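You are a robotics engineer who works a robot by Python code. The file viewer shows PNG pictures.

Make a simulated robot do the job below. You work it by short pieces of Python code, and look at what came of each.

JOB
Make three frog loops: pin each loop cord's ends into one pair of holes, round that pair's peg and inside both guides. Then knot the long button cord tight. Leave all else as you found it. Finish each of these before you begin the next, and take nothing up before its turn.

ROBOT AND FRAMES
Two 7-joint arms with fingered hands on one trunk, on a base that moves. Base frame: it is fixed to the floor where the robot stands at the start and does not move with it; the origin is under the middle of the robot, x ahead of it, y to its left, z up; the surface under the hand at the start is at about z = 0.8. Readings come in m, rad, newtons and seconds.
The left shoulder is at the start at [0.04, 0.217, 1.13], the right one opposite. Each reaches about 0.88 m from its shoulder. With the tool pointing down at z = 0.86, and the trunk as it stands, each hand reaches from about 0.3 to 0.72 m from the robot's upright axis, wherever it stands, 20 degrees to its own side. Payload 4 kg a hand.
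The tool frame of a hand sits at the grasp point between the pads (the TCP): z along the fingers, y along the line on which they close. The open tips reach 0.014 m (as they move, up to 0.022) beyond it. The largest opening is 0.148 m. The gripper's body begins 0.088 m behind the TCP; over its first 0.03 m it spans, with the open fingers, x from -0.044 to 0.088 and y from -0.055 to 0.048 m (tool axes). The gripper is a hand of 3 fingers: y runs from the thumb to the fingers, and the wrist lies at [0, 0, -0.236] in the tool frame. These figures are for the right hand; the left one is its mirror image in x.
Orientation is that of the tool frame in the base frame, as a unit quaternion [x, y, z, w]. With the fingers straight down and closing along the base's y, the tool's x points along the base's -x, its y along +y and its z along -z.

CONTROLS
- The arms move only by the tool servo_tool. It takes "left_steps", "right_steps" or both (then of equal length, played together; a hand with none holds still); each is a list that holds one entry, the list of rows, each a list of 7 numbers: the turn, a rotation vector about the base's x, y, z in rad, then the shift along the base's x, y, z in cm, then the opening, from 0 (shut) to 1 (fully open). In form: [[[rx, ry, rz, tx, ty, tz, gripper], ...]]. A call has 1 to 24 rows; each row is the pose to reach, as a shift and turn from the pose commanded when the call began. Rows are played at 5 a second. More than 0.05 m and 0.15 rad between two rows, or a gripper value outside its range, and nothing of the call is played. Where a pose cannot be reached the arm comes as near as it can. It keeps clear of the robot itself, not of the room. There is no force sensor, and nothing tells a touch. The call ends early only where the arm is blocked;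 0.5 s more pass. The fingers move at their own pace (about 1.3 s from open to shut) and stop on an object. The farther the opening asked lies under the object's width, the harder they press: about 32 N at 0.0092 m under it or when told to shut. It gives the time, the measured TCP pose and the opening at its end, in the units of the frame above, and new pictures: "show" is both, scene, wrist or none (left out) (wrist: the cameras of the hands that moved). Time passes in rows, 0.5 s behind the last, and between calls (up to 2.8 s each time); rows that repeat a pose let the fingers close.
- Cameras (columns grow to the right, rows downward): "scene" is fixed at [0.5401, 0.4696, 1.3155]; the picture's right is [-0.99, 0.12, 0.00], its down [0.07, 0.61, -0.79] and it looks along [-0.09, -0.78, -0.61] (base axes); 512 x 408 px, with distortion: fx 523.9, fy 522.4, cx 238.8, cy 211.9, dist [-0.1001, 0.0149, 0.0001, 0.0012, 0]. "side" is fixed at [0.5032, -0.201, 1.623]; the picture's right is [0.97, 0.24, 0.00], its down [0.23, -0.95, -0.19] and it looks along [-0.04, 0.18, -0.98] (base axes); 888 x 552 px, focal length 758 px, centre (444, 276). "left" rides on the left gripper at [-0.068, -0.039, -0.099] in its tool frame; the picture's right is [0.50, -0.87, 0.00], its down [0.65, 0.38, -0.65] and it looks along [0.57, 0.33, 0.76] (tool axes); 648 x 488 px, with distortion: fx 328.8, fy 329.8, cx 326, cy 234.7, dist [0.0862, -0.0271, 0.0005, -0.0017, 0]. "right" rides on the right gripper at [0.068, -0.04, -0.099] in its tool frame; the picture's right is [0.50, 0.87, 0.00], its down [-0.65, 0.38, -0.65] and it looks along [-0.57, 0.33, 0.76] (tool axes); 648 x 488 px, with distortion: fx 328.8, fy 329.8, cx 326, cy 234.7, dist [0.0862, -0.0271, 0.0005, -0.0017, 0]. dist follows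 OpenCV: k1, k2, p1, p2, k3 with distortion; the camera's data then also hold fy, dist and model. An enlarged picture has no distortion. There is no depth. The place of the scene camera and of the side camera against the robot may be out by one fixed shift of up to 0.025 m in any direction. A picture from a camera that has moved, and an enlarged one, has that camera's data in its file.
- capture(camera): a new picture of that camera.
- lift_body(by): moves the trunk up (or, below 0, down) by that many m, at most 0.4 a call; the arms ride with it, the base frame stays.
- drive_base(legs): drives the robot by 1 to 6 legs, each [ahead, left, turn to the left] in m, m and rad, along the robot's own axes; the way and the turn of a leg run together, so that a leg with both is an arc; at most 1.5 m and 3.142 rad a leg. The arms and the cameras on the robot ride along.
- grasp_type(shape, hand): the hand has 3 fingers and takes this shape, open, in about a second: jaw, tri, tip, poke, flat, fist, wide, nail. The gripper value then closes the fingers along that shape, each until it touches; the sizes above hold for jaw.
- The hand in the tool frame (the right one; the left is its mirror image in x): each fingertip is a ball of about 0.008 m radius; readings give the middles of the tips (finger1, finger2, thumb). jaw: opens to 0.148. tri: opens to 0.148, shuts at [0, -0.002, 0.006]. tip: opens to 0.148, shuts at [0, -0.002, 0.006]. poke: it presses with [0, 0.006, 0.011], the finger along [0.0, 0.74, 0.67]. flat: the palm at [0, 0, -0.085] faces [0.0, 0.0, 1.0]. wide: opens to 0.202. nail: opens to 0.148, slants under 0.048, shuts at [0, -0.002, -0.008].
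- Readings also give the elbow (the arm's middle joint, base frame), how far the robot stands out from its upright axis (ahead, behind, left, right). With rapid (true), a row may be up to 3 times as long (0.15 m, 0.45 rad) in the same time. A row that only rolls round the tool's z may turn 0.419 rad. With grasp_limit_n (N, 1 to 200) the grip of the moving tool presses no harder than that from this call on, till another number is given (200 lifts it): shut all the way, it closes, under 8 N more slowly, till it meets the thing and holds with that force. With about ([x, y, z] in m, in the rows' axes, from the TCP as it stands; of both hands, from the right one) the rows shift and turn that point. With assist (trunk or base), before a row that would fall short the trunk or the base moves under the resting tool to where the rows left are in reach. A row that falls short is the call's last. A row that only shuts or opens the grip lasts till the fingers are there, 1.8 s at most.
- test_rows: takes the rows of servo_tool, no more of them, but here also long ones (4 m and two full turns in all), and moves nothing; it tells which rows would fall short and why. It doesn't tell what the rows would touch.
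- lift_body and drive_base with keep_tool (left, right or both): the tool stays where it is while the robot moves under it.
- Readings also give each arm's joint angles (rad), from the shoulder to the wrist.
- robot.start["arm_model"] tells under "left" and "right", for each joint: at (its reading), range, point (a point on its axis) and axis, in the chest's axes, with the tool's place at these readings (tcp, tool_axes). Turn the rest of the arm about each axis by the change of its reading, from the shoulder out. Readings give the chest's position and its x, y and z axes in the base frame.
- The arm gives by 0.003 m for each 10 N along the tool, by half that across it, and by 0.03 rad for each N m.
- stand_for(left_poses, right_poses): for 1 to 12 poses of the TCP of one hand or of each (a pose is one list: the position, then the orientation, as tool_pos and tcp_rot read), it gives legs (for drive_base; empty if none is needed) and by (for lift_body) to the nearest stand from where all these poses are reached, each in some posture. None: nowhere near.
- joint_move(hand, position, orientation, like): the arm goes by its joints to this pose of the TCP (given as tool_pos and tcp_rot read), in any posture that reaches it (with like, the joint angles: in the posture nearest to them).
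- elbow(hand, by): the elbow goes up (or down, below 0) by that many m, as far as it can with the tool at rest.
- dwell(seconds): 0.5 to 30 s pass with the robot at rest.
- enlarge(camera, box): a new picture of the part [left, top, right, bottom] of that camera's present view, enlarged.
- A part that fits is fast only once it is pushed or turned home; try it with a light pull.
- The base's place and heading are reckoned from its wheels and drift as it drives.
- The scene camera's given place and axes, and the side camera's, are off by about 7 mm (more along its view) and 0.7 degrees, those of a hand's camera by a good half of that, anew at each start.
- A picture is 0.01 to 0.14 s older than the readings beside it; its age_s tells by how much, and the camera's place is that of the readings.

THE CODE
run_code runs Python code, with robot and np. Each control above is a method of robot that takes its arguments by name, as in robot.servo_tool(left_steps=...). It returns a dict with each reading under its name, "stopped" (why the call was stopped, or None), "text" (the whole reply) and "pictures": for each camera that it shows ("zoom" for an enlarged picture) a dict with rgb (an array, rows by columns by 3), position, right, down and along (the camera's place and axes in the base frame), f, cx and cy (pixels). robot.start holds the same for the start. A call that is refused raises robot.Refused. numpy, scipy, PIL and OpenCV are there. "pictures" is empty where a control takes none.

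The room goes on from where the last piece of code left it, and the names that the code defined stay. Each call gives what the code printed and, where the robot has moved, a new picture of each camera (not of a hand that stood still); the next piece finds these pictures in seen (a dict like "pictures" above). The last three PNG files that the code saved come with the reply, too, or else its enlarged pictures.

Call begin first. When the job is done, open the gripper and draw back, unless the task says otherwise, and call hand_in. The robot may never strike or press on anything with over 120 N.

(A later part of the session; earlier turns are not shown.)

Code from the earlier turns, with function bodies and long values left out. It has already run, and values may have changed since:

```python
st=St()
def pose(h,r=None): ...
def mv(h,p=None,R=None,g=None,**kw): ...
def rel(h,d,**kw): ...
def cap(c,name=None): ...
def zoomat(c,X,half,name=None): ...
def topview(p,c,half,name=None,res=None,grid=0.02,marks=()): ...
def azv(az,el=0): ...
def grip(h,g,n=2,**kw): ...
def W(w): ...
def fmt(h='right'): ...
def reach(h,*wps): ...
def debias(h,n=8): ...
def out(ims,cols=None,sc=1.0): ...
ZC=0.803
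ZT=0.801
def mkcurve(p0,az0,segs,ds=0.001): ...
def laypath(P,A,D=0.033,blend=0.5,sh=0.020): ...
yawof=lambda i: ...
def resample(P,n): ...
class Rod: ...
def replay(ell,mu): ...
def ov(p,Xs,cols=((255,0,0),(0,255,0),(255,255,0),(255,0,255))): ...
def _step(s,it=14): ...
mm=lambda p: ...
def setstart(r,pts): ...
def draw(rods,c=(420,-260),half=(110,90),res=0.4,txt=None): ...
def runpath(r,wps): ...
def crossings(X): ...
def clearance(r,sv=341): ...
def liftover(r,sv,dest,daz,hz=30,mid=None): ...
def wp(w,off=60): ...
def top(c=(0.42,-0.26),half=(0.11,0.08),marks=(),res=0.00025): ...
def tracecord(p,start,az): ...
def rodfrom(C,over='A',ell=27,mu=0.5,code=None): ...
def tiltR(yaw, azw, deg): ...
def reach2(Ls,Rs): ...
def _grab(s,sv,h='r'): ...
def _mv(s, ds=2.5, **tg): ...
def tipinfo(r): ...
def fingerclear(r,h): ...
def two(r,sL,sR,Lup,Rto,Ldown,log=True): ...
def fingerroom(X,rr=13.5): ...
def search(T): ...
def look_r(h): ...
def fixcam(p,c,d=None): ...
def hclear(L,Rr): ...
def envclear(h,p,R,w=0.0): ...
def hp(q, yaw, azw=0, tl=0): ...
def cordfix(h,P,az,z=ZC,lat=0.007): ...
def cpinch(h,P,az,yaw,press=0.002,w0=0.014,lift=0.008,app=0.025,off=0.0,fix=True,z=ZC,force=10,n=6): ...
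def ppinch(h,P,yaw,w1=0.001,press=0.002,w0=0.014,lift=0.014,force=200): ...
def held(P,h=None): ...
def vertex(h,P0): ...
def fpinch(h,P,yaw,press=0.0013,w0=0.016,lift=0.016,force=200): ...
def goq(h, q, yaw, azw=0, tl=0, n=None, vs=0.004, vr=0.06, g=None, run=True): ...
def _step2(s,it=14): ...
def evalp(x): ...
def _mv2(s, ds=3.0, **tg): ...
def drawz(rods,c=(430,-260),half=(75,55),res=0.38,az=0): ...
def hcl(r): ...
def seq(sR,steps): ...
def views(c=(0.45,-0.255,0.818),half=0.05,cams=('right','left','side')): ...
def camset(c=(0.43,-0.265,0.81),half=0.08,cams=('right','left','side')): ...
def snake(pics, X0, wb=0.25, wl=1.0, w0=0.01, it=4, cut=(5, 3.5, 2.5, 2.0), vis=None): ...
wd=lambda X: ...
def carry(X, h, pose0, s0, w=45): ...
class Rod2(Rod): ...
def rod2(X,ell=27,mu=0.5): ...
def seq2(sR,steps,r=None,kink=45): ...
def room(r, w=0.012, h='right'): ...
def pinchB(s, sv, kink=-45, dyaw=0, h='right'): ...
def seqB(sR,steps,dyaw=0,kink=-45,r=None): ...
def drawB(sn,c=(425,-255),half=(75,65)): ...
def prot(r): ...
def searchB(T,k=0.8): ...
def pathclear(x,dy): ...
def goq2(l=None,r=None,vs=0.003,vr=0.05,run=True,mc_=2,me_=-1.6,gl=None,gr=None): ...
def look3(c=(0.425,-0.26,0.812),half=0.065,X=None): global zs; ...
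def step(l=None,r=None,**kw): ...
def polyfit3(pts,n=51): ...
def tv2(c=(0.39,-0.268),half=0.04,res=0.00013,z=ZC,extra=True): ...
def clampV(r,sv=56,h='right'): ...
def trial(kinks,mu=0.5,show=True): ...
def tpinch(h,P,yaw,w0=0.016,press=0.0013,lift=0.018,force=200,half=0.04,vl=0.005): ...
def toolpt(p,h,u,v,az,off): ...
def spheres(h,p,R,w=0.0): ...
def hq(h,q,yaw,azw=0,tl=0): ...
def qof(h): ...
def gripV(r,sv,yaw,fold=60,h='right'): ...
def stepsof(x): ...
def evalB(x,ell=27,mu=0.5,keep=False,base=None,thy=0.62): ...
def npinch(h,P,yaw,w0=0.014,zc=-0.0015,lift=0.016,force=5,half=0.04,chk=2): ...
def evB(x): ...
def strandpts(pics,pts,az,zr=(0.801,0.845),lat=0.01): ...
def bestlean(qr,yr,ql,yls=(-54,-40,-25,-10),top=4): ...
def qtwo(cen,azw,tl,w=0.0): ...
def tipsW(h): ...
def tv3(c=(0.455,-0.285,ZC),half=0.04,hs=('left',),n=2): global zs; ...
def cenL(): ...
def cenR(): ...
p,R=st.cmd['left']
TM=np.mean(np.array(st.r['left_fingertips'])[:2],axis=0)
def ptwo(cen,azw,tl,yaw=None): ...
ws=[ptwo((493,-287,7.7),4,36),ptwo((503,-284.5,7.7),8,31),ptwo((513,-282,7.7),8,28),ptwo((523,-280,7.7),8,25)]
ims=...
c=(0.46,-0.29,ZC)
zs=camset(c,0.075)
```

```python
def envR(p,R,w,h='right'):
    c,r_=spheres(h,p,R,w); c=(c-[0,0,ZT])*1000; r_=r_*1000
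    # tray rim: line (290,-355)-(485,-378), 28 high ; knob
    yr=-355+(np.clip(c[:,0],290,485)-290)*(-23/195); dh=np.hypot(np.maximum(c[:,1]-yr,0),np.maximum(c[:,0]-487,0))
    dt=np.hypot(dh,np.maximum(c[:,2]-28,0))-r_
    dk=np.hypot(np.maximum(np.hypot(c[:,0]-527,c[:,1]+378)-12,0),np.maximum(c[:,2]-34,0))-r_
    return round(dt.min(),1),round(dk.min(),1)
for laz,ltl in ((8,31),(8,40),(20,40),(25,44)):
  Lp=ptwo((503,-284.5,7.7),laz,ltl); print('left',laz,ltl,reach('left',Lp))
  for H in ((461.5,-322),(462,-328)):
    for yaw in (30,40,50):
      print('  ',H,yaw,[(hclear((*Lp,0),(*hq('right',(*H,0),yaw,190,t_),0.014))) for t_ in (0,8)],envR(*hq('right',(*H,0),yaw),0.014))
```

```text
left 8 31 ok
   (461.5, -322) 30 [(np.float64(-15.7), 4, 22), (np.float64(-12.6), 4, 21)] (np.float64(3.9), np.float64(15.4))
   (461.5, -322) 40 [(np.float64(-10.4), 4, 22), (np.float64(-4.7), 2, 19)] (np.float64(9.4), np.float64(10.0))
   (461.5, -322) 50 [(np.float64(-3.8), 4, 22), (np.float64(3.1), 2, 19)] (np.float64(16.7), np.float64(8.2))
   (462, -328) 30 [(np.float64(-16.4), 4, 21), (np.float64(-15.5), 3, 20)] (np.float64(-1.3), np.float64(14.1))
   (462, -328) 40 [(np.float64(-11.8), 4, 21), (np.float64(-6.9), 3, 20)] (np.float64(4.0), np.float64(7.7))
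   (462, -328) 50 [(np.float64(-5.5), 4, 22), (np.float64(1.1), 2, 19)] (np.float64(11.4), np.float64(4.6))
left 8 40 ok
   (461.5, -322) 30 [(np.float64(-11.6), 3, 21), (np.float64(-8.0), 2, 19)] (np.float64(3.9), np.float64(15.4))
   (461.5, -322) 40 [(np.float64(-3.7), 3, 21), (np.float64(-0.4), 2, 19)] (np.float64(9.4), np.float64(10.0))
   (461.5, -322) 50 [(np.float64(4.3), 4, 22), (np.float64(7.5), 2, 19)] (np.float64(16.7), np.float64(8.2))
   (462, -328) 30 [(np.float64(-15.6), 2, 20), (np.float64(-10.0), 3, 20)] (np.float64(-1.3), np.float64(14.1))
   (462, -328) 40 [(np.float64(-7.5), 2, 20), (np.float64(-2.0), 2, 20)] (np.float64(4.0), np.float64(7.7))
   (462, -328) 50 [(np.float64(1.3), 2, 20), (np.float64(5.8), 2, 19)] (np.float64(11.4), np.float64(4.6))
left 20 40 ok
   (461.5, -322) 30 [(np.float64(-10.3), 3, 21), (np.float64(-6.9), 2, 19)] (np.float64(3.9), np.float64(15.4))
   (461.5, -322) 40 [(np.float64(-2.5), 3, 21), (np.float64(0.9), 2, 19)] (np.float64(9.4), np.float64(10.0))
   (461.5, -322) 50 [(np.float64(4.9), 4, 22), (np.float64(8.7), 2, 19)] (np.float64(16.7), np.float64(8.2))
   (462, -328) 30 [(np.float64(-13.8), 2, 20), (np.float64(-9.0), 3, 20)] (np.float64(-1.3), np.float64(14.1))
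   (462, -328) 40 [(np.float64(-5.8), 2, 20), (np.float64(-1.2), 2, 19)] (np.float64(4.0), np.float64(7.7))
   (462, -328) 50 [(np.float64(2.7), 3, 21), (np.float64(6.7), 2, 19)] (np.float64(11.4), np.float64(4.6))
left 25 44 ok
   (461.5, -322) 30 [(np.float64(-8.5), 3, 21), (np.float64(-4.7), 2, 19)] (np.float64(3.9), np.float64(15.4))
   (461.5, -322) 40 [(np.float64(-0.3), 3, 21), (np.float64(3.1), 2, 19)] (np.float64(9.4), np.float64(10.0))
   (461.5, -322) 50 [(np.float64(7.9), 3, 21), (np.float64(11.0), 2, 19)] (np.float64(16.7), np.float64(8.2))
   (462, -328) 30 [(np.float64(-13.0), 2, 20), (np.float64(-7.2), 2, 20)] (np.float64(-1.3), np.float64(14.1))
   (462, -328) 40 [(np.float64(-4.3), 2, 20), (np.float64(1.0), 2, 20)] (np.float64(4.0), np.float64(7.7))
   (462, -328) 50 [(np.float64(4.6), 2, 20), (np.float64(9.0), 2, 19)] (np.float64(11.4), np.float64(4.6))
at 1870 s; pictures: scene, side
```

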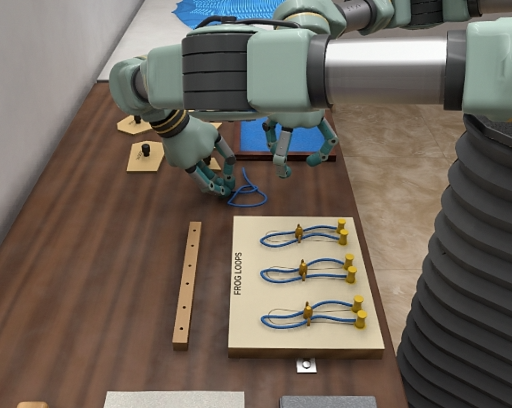

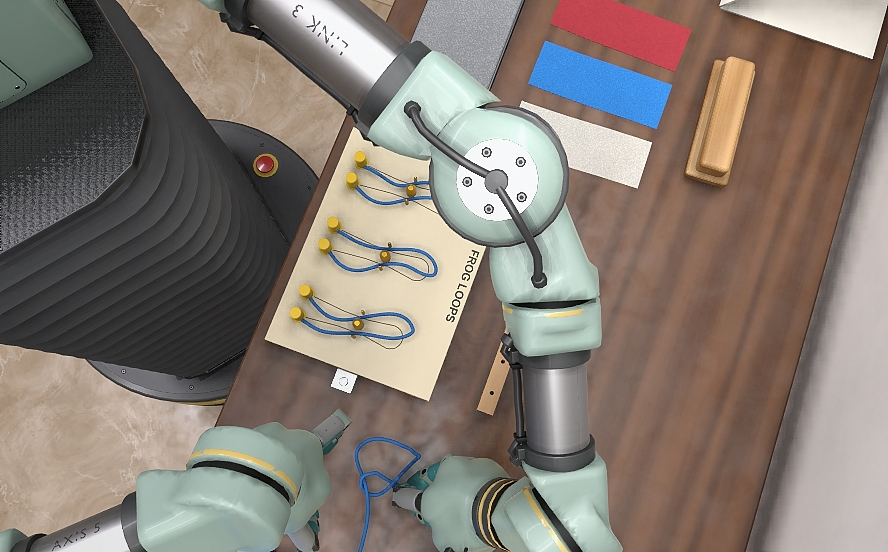

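```python
mv('left',*ptwo((504,-284,7.7),22,41),vs=0.0015,vr=0.02,quiet=True); print(cenL(),(pose('left')[0]-st.cmd['left'][0])*1000)
grip('right',W(0.014),n=2)
for z in (0,10,20,30): print(z,hclear((*st.cmd['left'],0),(*hq('right',(462,-328,z),53),0.014)),envR(*hq('right',(462,-328,z),53),0.014))
goq2(r=((430,-320,30),53,0,0),vs=0.008,mc_=2)
goq2(r=((452,-327,20),53,0,0),vs=0.004,mc_=2)
tv3((0.465,-0.315,ZC),0.05,hs=('right',),n=3); print(tipsW('right'))
```

```text
[ 504.  -282.6    8. ] [0.0454 1.39   0.2581]
0 (np.float64(6.6), 2, 20) (np.float64(11.6), np.float64(4.4))
10 (np.float64(5.7), 2, 19) (np.float64(14.6), np.float64(11.0))
20 (np.float64(7.3), 2, 19) (np.float64(18.0), np.float64(16.0))
30 (np.float64(7.4), 3, 19) (np.float64(21.3), np.float64(22.1))
n 9 hand clear 39.6 (2, 18) env {'right': 27.5} every row is in reach
{'right': [1.0, 0.0, -0.4]}
n 7 hand clear 16.9 (2, 19) env {'right': 17.5} every row is in reach
{'right': [1.0, 0.4, -0.3]}
[[ 439.2 -333.1   26.4]
 [ 454.6 -311.4   26. ]
 [ 465.1 -335.9   26.8]]
at 1883 s; pictures: scene, right, left, side, v164.png
```

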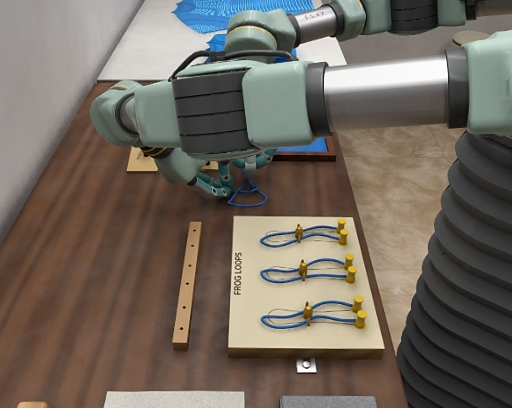

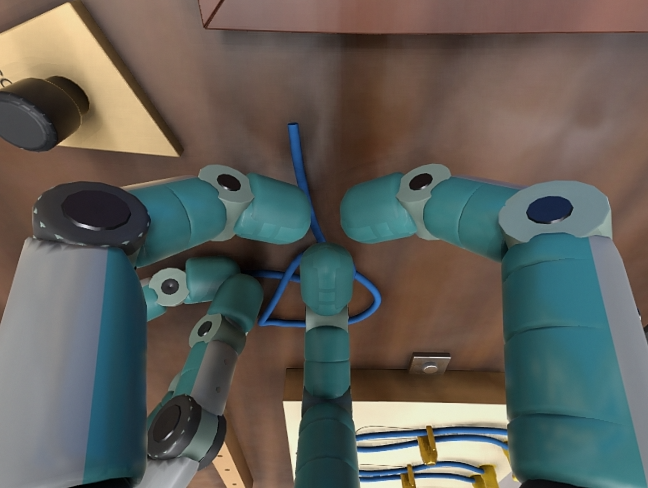

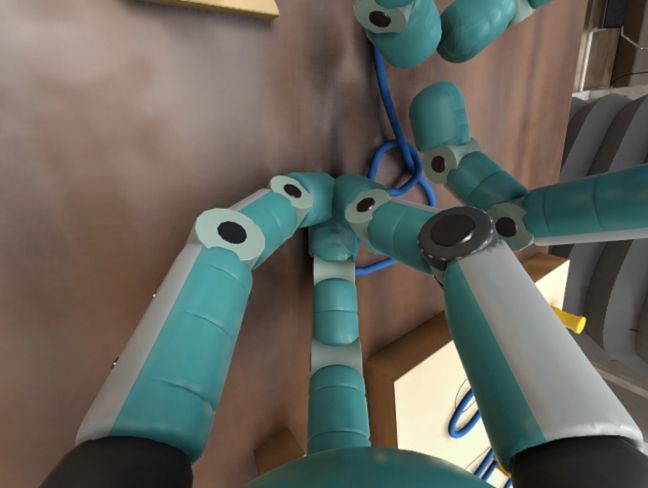

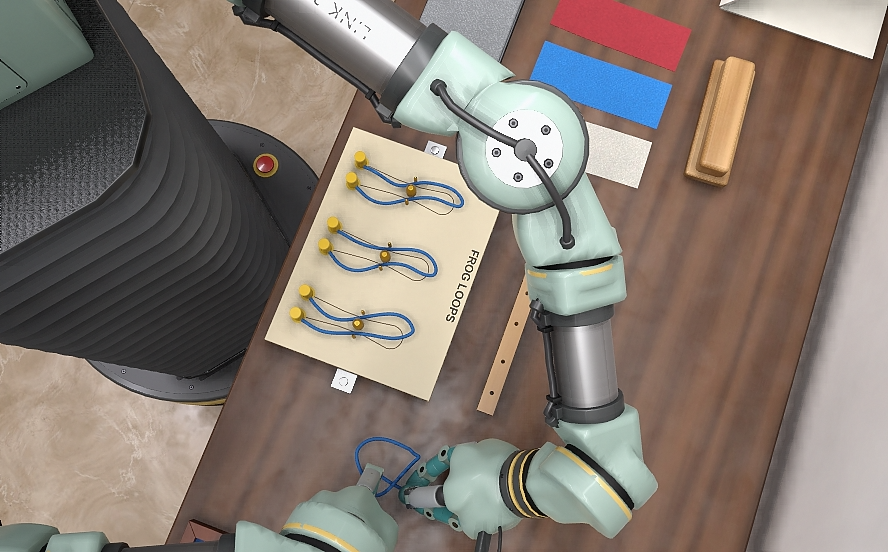

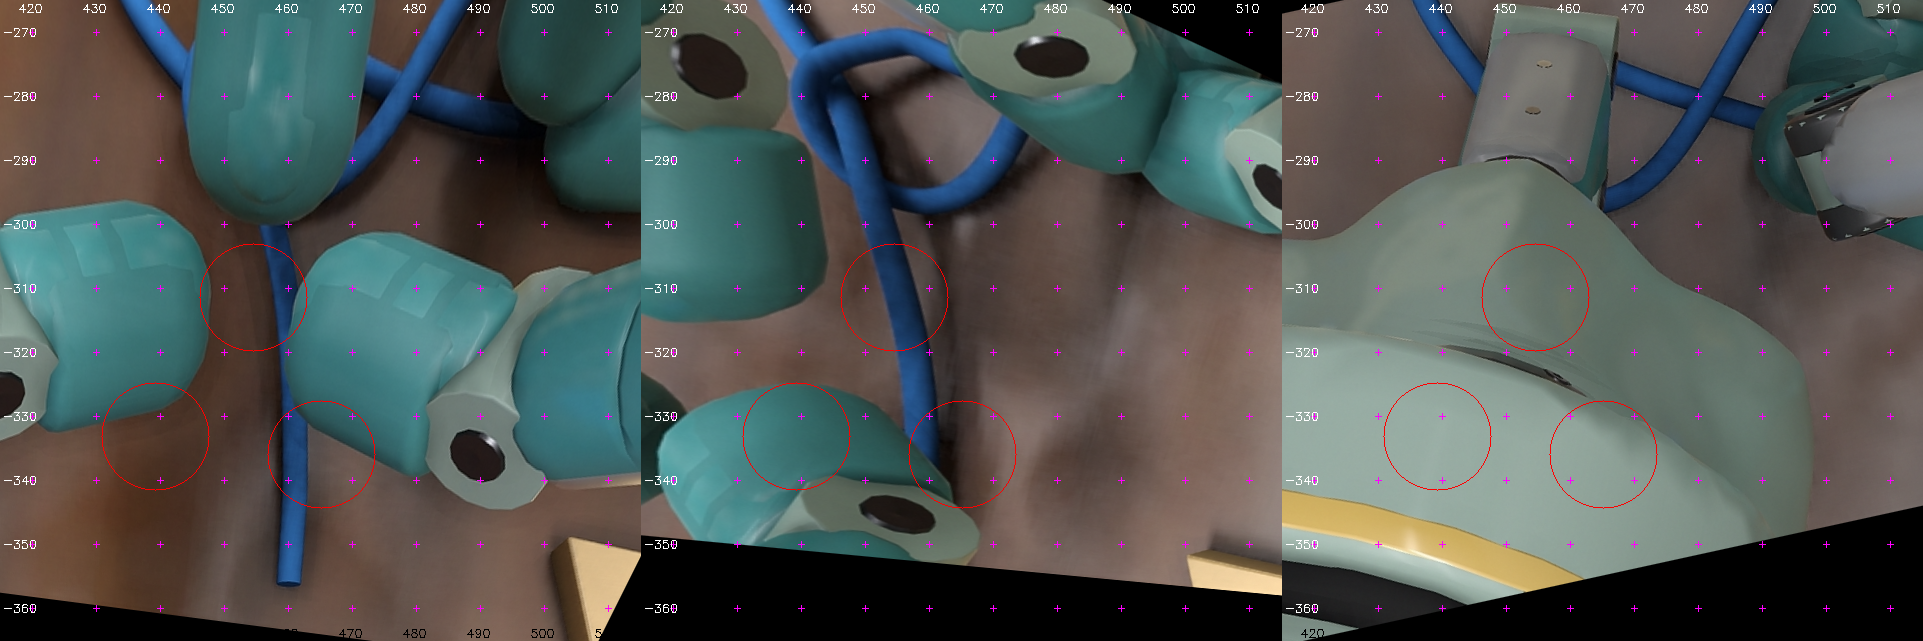

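```python
for laz,ltl in ((22,41),(32,45),(40,46),(32,50)):
  Lp=ptwo((504,-284,7.7),laz,ltl); print('left',laz,ltl,reach('left',Lp),envclear('left',*Lp))
  for H,yaw in (((464,-324),46),((463,-323),42),((465,-325),50),((462,-322),38)):
      tips=[np.array(H)+15*azv(yaw+a_)[:2] for a_ in (30,150,270)]
      print('  ',H,yaw,[(hclear((*Lp,0),(*hq('right',(*H,z),yaw),0.014)))[0] for z in (0,10)],envR(*hq('right',(*H,0),yaw),0.014),np.round(tips,1).tolist())
```

```text
left 22 41 ok (np.float64(0.8), 8)
   (464, -324) 46 [np.float64(0.5), np.float64(-0.6)] (np.float64(12.7), np.float64(5.5)) [[467.6, -309.4], [449.6, -328.1], [474.8, -334.4]]
   (463, -323) 42 [np.float64(-1.4), np.float64(-2.4)] (np.float64(10.4), np.float64(7.7)) [[467.6, -308.7], [448.3, -326.1], [473.0, -334.1]]
   (465, -325) 50 [np.float64(2.5), np.float64(1.3)] (np.float64(15.4), np.float64(4.0)) [[467.6, -310.2], [450.9, -330.1], [476.5, -334.6]]
   (462, -322) 38 [np.float64(-3.3), np.float64(-4.3)] (np.float64(8.2), np.float64(10.4)) [[467.6, -308.1], [447.1, -324.1], [471.2, -333.8]]
left 32 45 ok (np.float64(0.8), 8)
   (464, -324) 46 [np.float64(3.2), np.float64(2.0)] (np.float64(12.7), np.float64(5.5)) [[467.6, -309.4], [449.6, -328.1], [474.8, -334.4]]
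   (463, -323) 42 [np.float64(1.1), np.float64(0.1)] (np.float64(10.4), np.float64(7.7)) [[467.6, -308.7], [448.3, -326.1], [473.0, -334.1]]
   (465, -325) 50 [np.float64(5.2), np.float64(3.9)] (np.float64(15.4), np.float64(4.0)) [[467.6, -310.2], [450.9, -330.1], [476.5, -334.6]]
   (462, -322) 38 [np.float64(-0.9), np.float64(-1.7)] (np.float64(8.2), np.float64(10.4)) [[467.6, -308.1], [447.1, -324.1], [471.2, -333.8]]
left 40 46 ok (np.float64(0.8), 8)
   (464, -324) 46 [np.float64(4.0), np.float64(3.2)] (np.float64(12.7), np.float64(5.5)) [[467.6, -309.4], [449.6, -328.1], [474.8, -334.4]]
   (463, -323) 42 [np.float64(2.0), np.float64(1.3)] (np.float64(10.4), np.float64(7.7)) [[467.6, -308.7], [448.3, -326.1], [473.0, -334.1]]
   (465, -325) 50 [np.float64(6.1), np.float64(5.1)] (np.float64(15.4), np.float64(4.0)) [[467.6, -310.2], [450.9, -330.1], [476.5, -334.6]]
   (462, -322) 38 [np.float64(-0.1), np.float64(-0.6)] (np.float64(8.2), np.float64(10.4)) [[467.6, -308.1], [447.1, -324.1], [471.2, -333.8]]
left 32 50 ok (np.float64(0.8), 8)
   (464, -324) 46 [np.float64(4.3), np.float64(3.7)] (np.float64(12.7), np.float64(5.5)) [[467.6, -309.4], [449.6, -328.1], [474.8, -334.4]]
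   (463, -323) 42 [np.float64(2.1), np.float64(1.8)] (np.float64(10.4), np.float64(7.7)) [[467.6, -308.7], [448.3, -326.1], [473.0, -334.1]]
   (465, -325) 50 [np.float64(6.4), np.float64(5.7)] (np.float64(15.4), np.float64(4.0)) [[467.6, -310.2], [450.9, -330.1], [476.5, -334.6]]
   (462, -322) 38 [np.float64(-0.1), np.float64(-0.2)] (np.float64(8.2), np.float64(10.4)) [[467.6, -308.1], [447.1, -324.1], [471.2, -333.8]]
at 1885 s; pictures: scene, side
```

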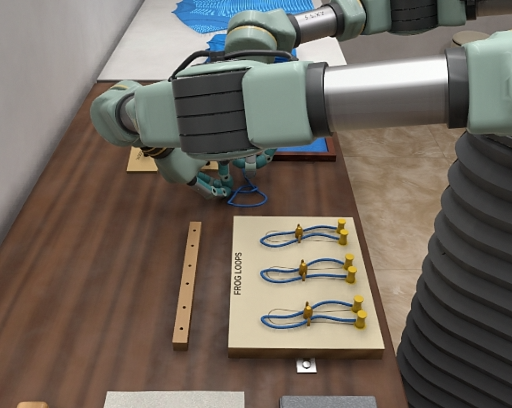

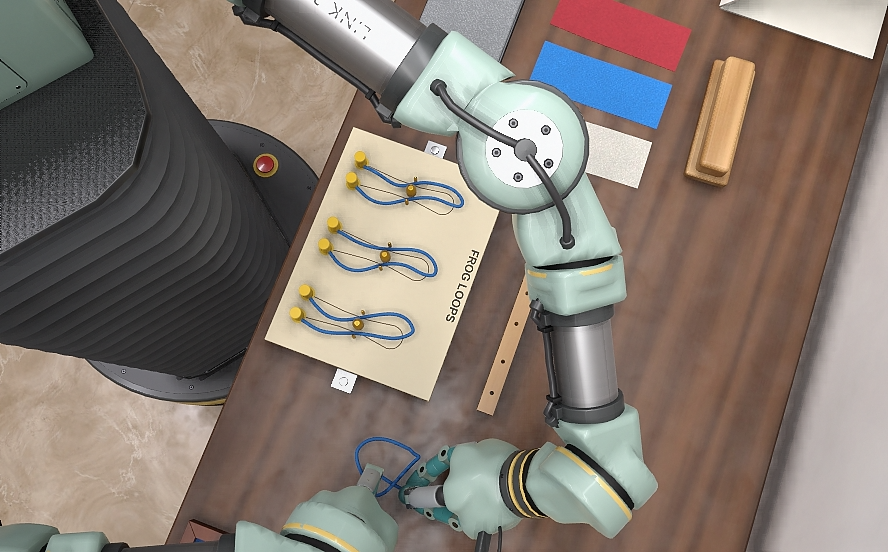

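```python
mv('left',*ptwo((504,-284,7.7),32,46),vs=0.0015,vr=0.02,quiet=True); print(cenL(),(pose('left')[0]-st.cmd['left'][0])*1000)
goq2(r=((463.7,-324.7,13),48,0,0),vs=0.003,mc_=2); print(tipsW('right'))
goq2(r=((463.7,-324.7,3),48,0,0),vs=0.002,mc_=2); print(tipsW('right'))
out([zoomat('right',wd((464,-322,4)),0.035)['rgb'],zoomat('right',wd((500,-355,20)),0.04)['rgb'],zoomat('left',wd((464,-315,4)),0.045)['rgb']],cols=3)
```

```text
[ 503.4  -283.55    7.65] [-0.5933  0.4941 -0.0538]
n 5 hand clear 4.0 (2, 19) env {'right': 10.5} every row is in reach
{'right': [-0.3, 0.9, -0.6]}
[[ 449.  -329.    19.1]
 [ 466.3 -308.8   18.7]
 [ 474.5 -334.1   19.5]]
n 6 hand clear 3.9 (2, 19) env {'right': 0.5} every row is in reach
{'right': [1.8, 0.1, -0.9]}
[[ 451.1 -329.8    8.8]
 [ 468.4 -309.6    8.4]
 [ 476.6 -334.9    9.2]]
at 1895 s; pictures: scene, right, left, side, v165.png
```

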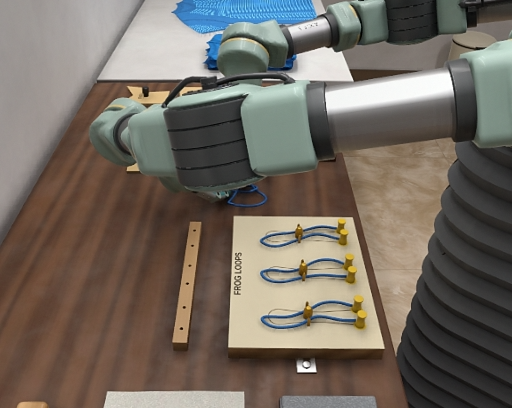

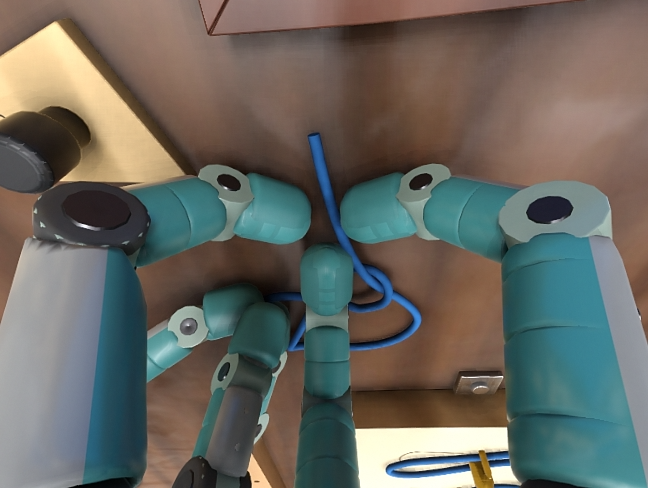

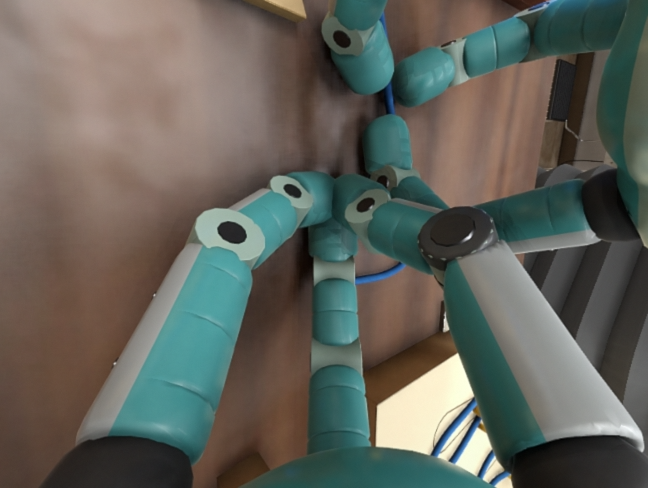

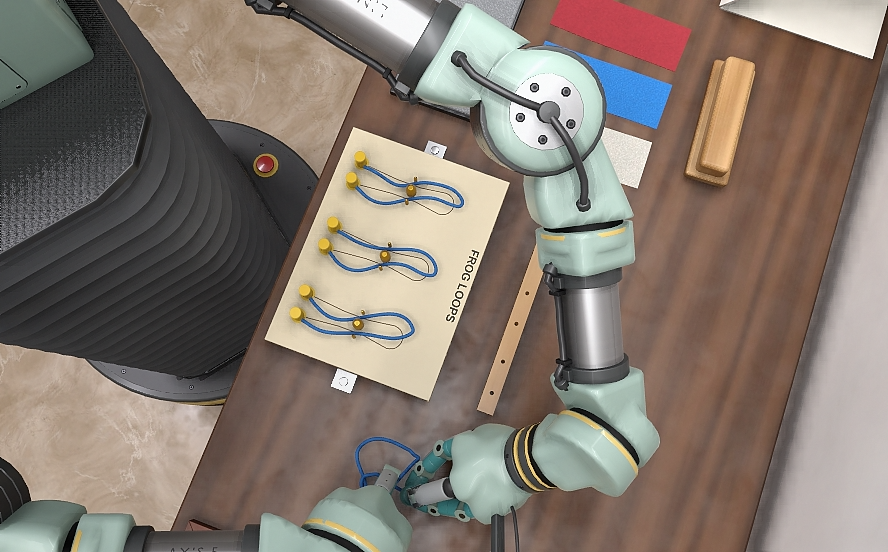

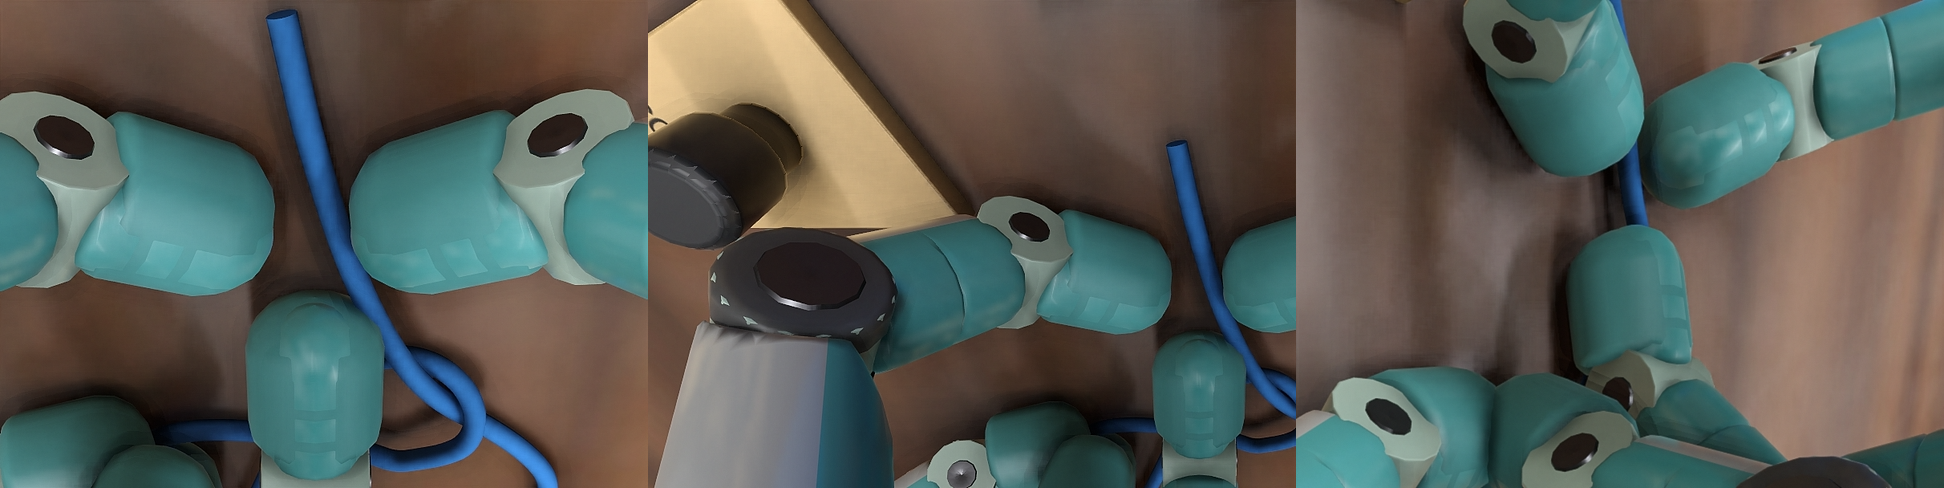

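```python
mv('right',[0.4627,-0.3247,ZT-0.0015],vs=0.002,quiet=True,grasp_limit_n=5); print(tipsW('right'))
grip('right',0,n=5,grasp_limit_n=5); print(fmt('right'),pose('right')[0])
a=zoomat('right',wd((460,-315,4)),0.04)['rgb']
rel('right',[-0.003,0,0.012],vs=0.004,quiet=True); print(fmt('right'),qof('right'))
out([a,zoomat('right',wd((460,-315,6)),0.04)['rgb'],zoomat('left',wd((462,-315,6)),0.045)['rgb']],cols=3)
```

```text
[[ 448.6 -329.4    7. ]
 [ 465.9 -309.2    6.6]
 [ 474.1 -334.5    7.4]]
r [7.8 8.1 6.6] z [-6.2 -5.8 -7.3] w 0.0 [ 0.4625 -0.3244  0.8026]
r [7.8 8.1 6.6] z [-6.2 -5.8 -7.3] w 0.0 [ 459.7 -324.7   12. ]
at 1902 s; pictures: scene, right, side, v166.png
```

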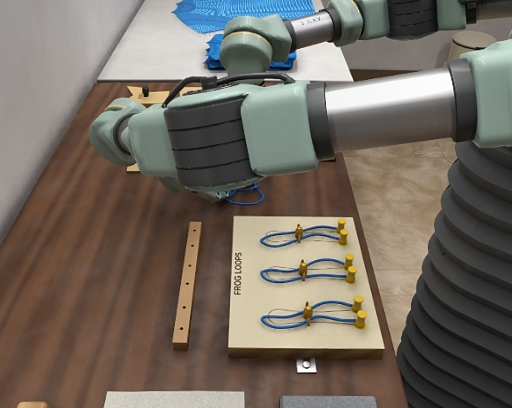

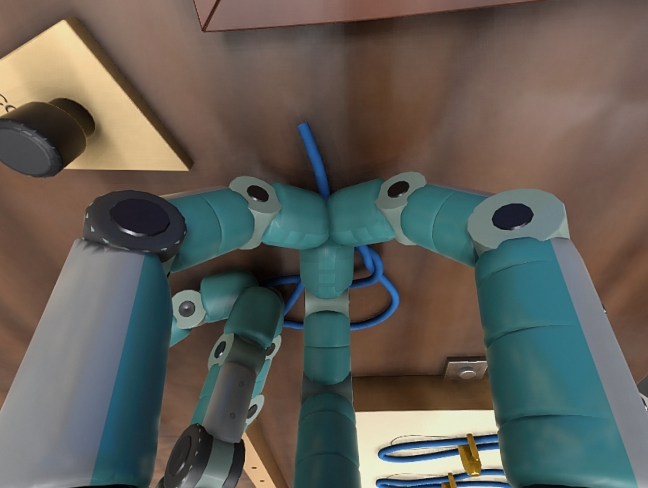

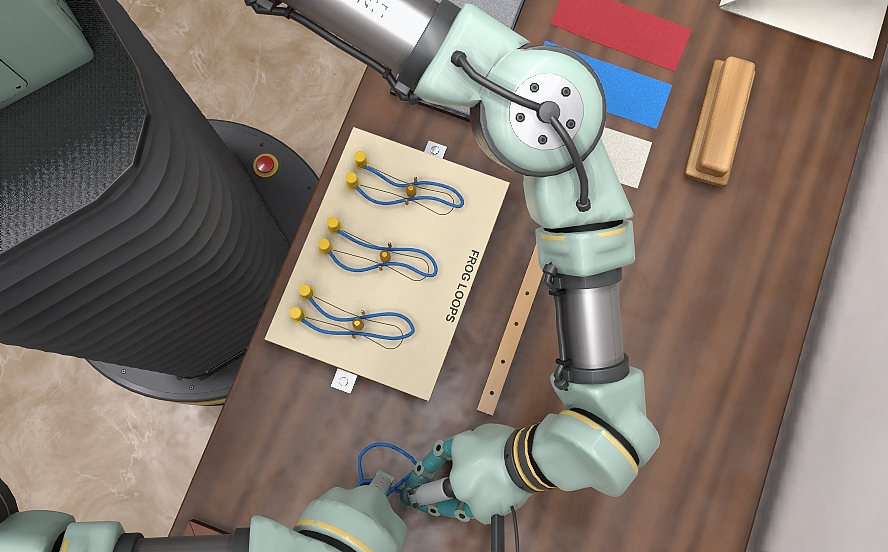

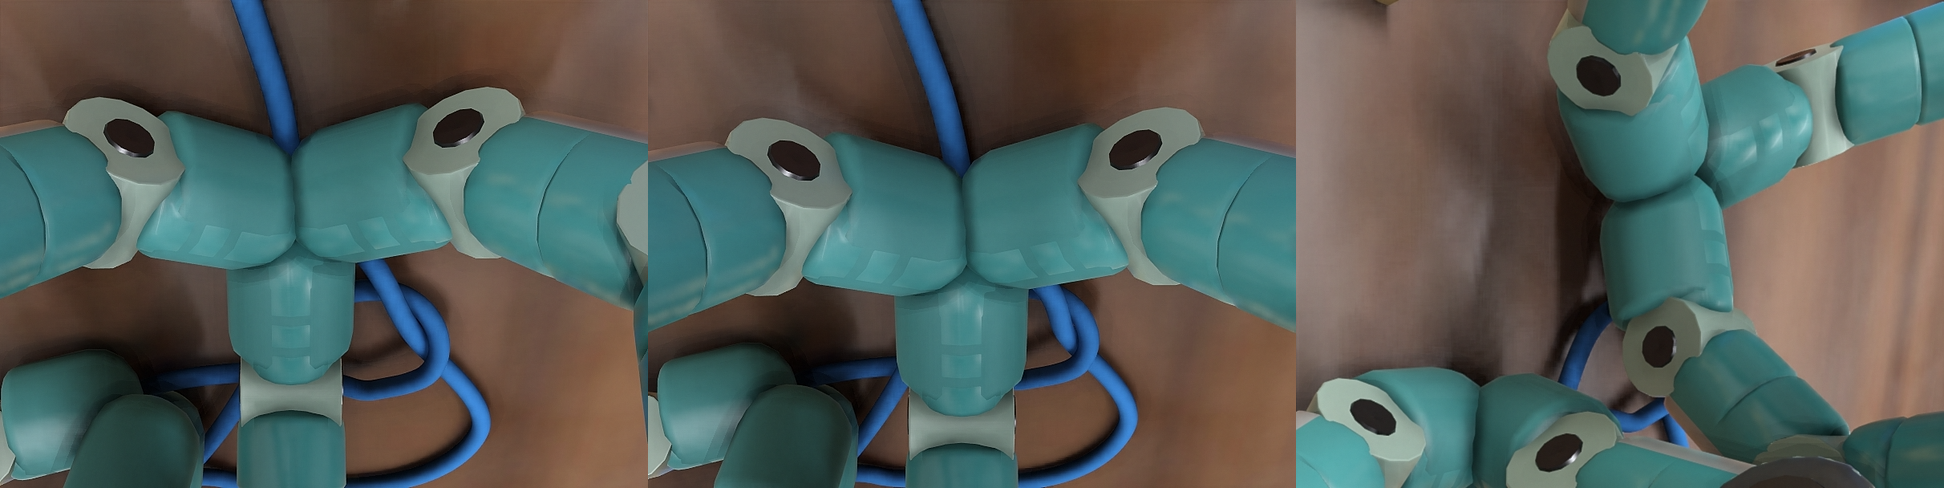

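```python
a=cap('right')['rgb']
goq2(r=((447,-322,14),40,0,0),vs=0.003,vr=0.04,mc_=-1)
out([a,cap('right')['rgb'],zoomat('left',wd((455,-310,6)),0.05)['rgb']],cols=3)
```

```text
n 5 hand clear 9.4 (2, 19) env {'right': 9.9} every row is in reach
{'right': [-1.4, 0.5, 1.1]}
at 1906 s; pictures: scene, right, side, v167.png
```

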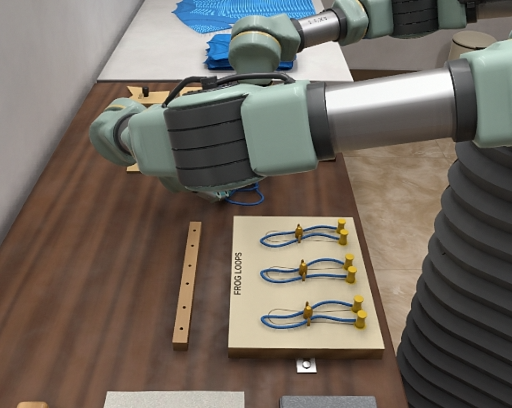

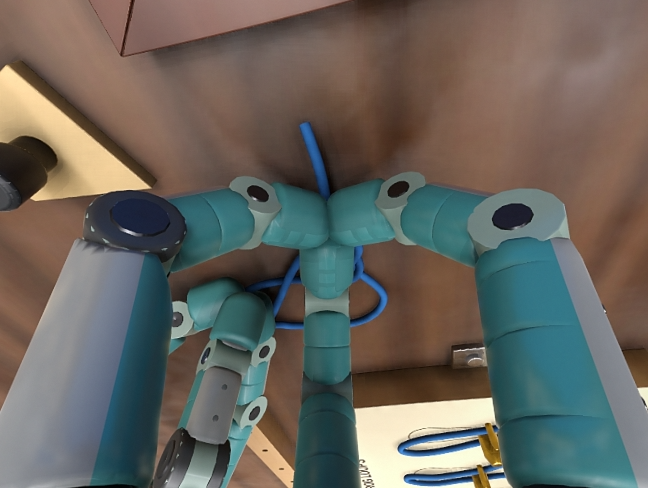

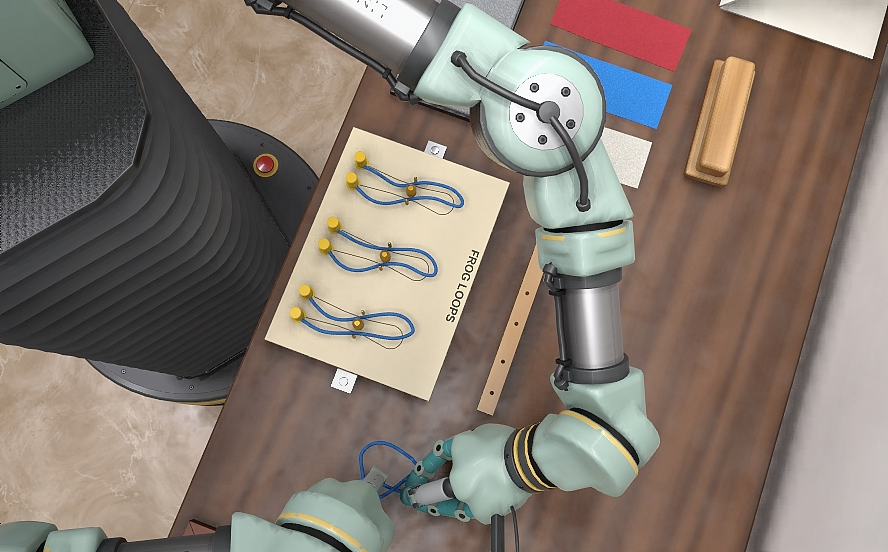

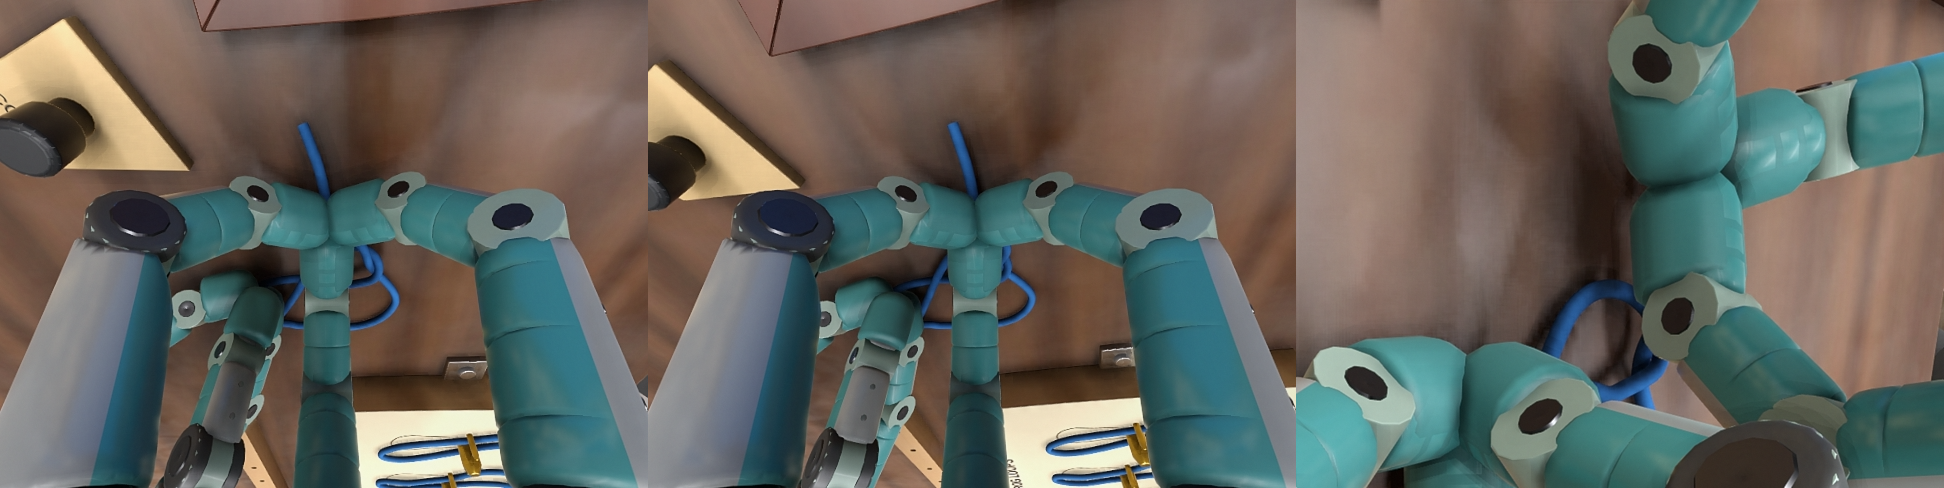

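```python
ims=[]
for q,yw in (((427,-312,14),15),((405,-303,14),-15)):
    goq2(r=(q,yw,0,0),vs=0.003,vr=0.05,mc_=2)
    c=(0.455,-0.28,ZC); zs=camset(c,0.07); ims+=[topview(p,c,0.07,grid=0.01,res=0.07/320) for p in zs]
out(ims,cols=3); print(cenL())
```

```text
n 9 hand clear 14.6 (3, 20) env {'right': 11.5} every row is in reach
{'right': [0.0, -0.2, 0.8]}
n 11 hand clear 16.0 (3, 20) env {'right': 11.5} every row is in reach
{'right': [-1.1, 0.9, -0.0]}
[ 503.3 -283.6    7.6]
at 1916 s; pictures: scene, right, side, v168.png
```

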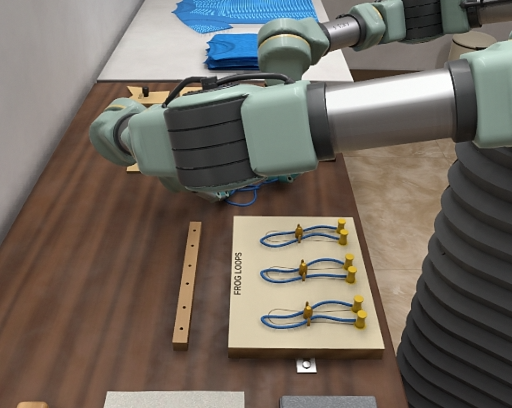

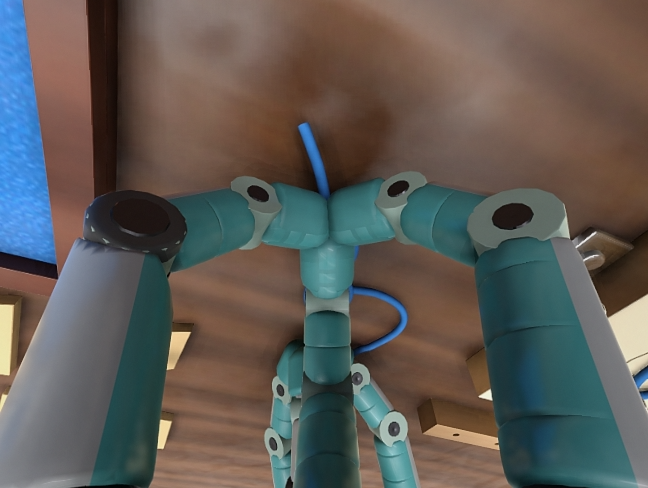

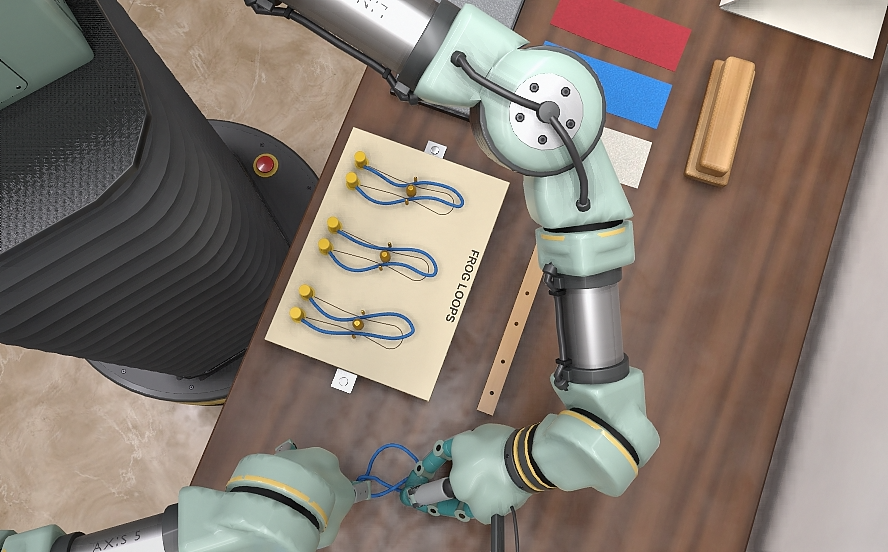

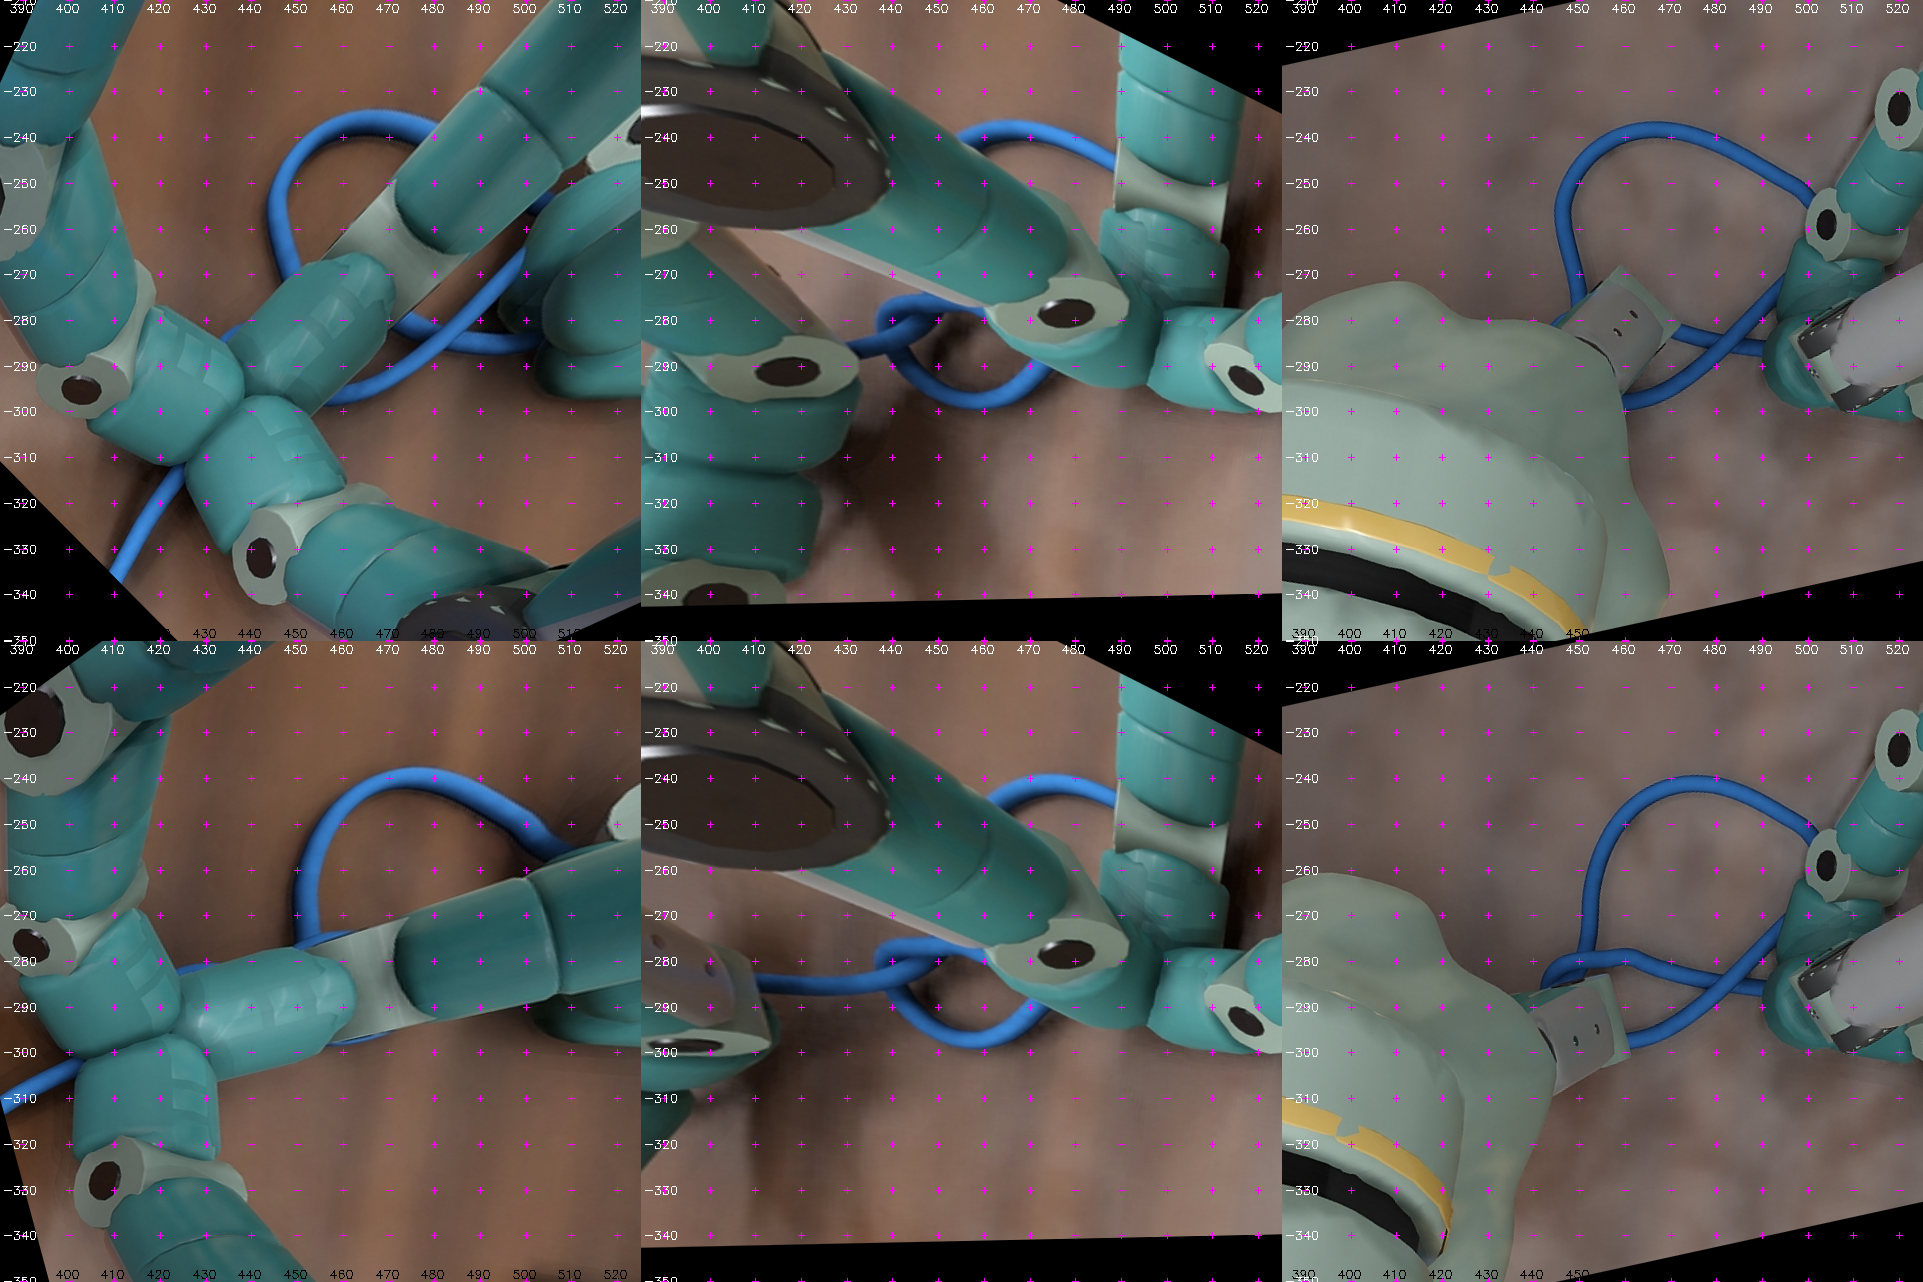

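```python
ims=[]
for q,yw in (((385,-297,14),-40),((365,-292,14),-55)):
    goq2(r=(q,yw,0,0),vs=0.003,vr=0.05,mc_=2)
    c=(0.455,-0.28,ZC); zs=camset(c,0.06); ims+=[p['rgb'] for p in zs[:2]]+[topview(zs[2],c,0.06,grid=0.01,res=0.06/245)]
out(ims,cols=3); print(cenL())
```

```text
n 9 hand clear 25.8 (3, 20) env {'right': 11.5} every row is in reach
{'right': [0.3, 0.2, -0.7]}
n 7 hand clear 48.1 (2, 20) env {'right': 11.5} every row is in reach
{'right': [-0.4, 0.6, 0.8]}
[ 503.2 -283.6    7.6]
at 1925 s; pictures: scene, right, side, v169.png
```

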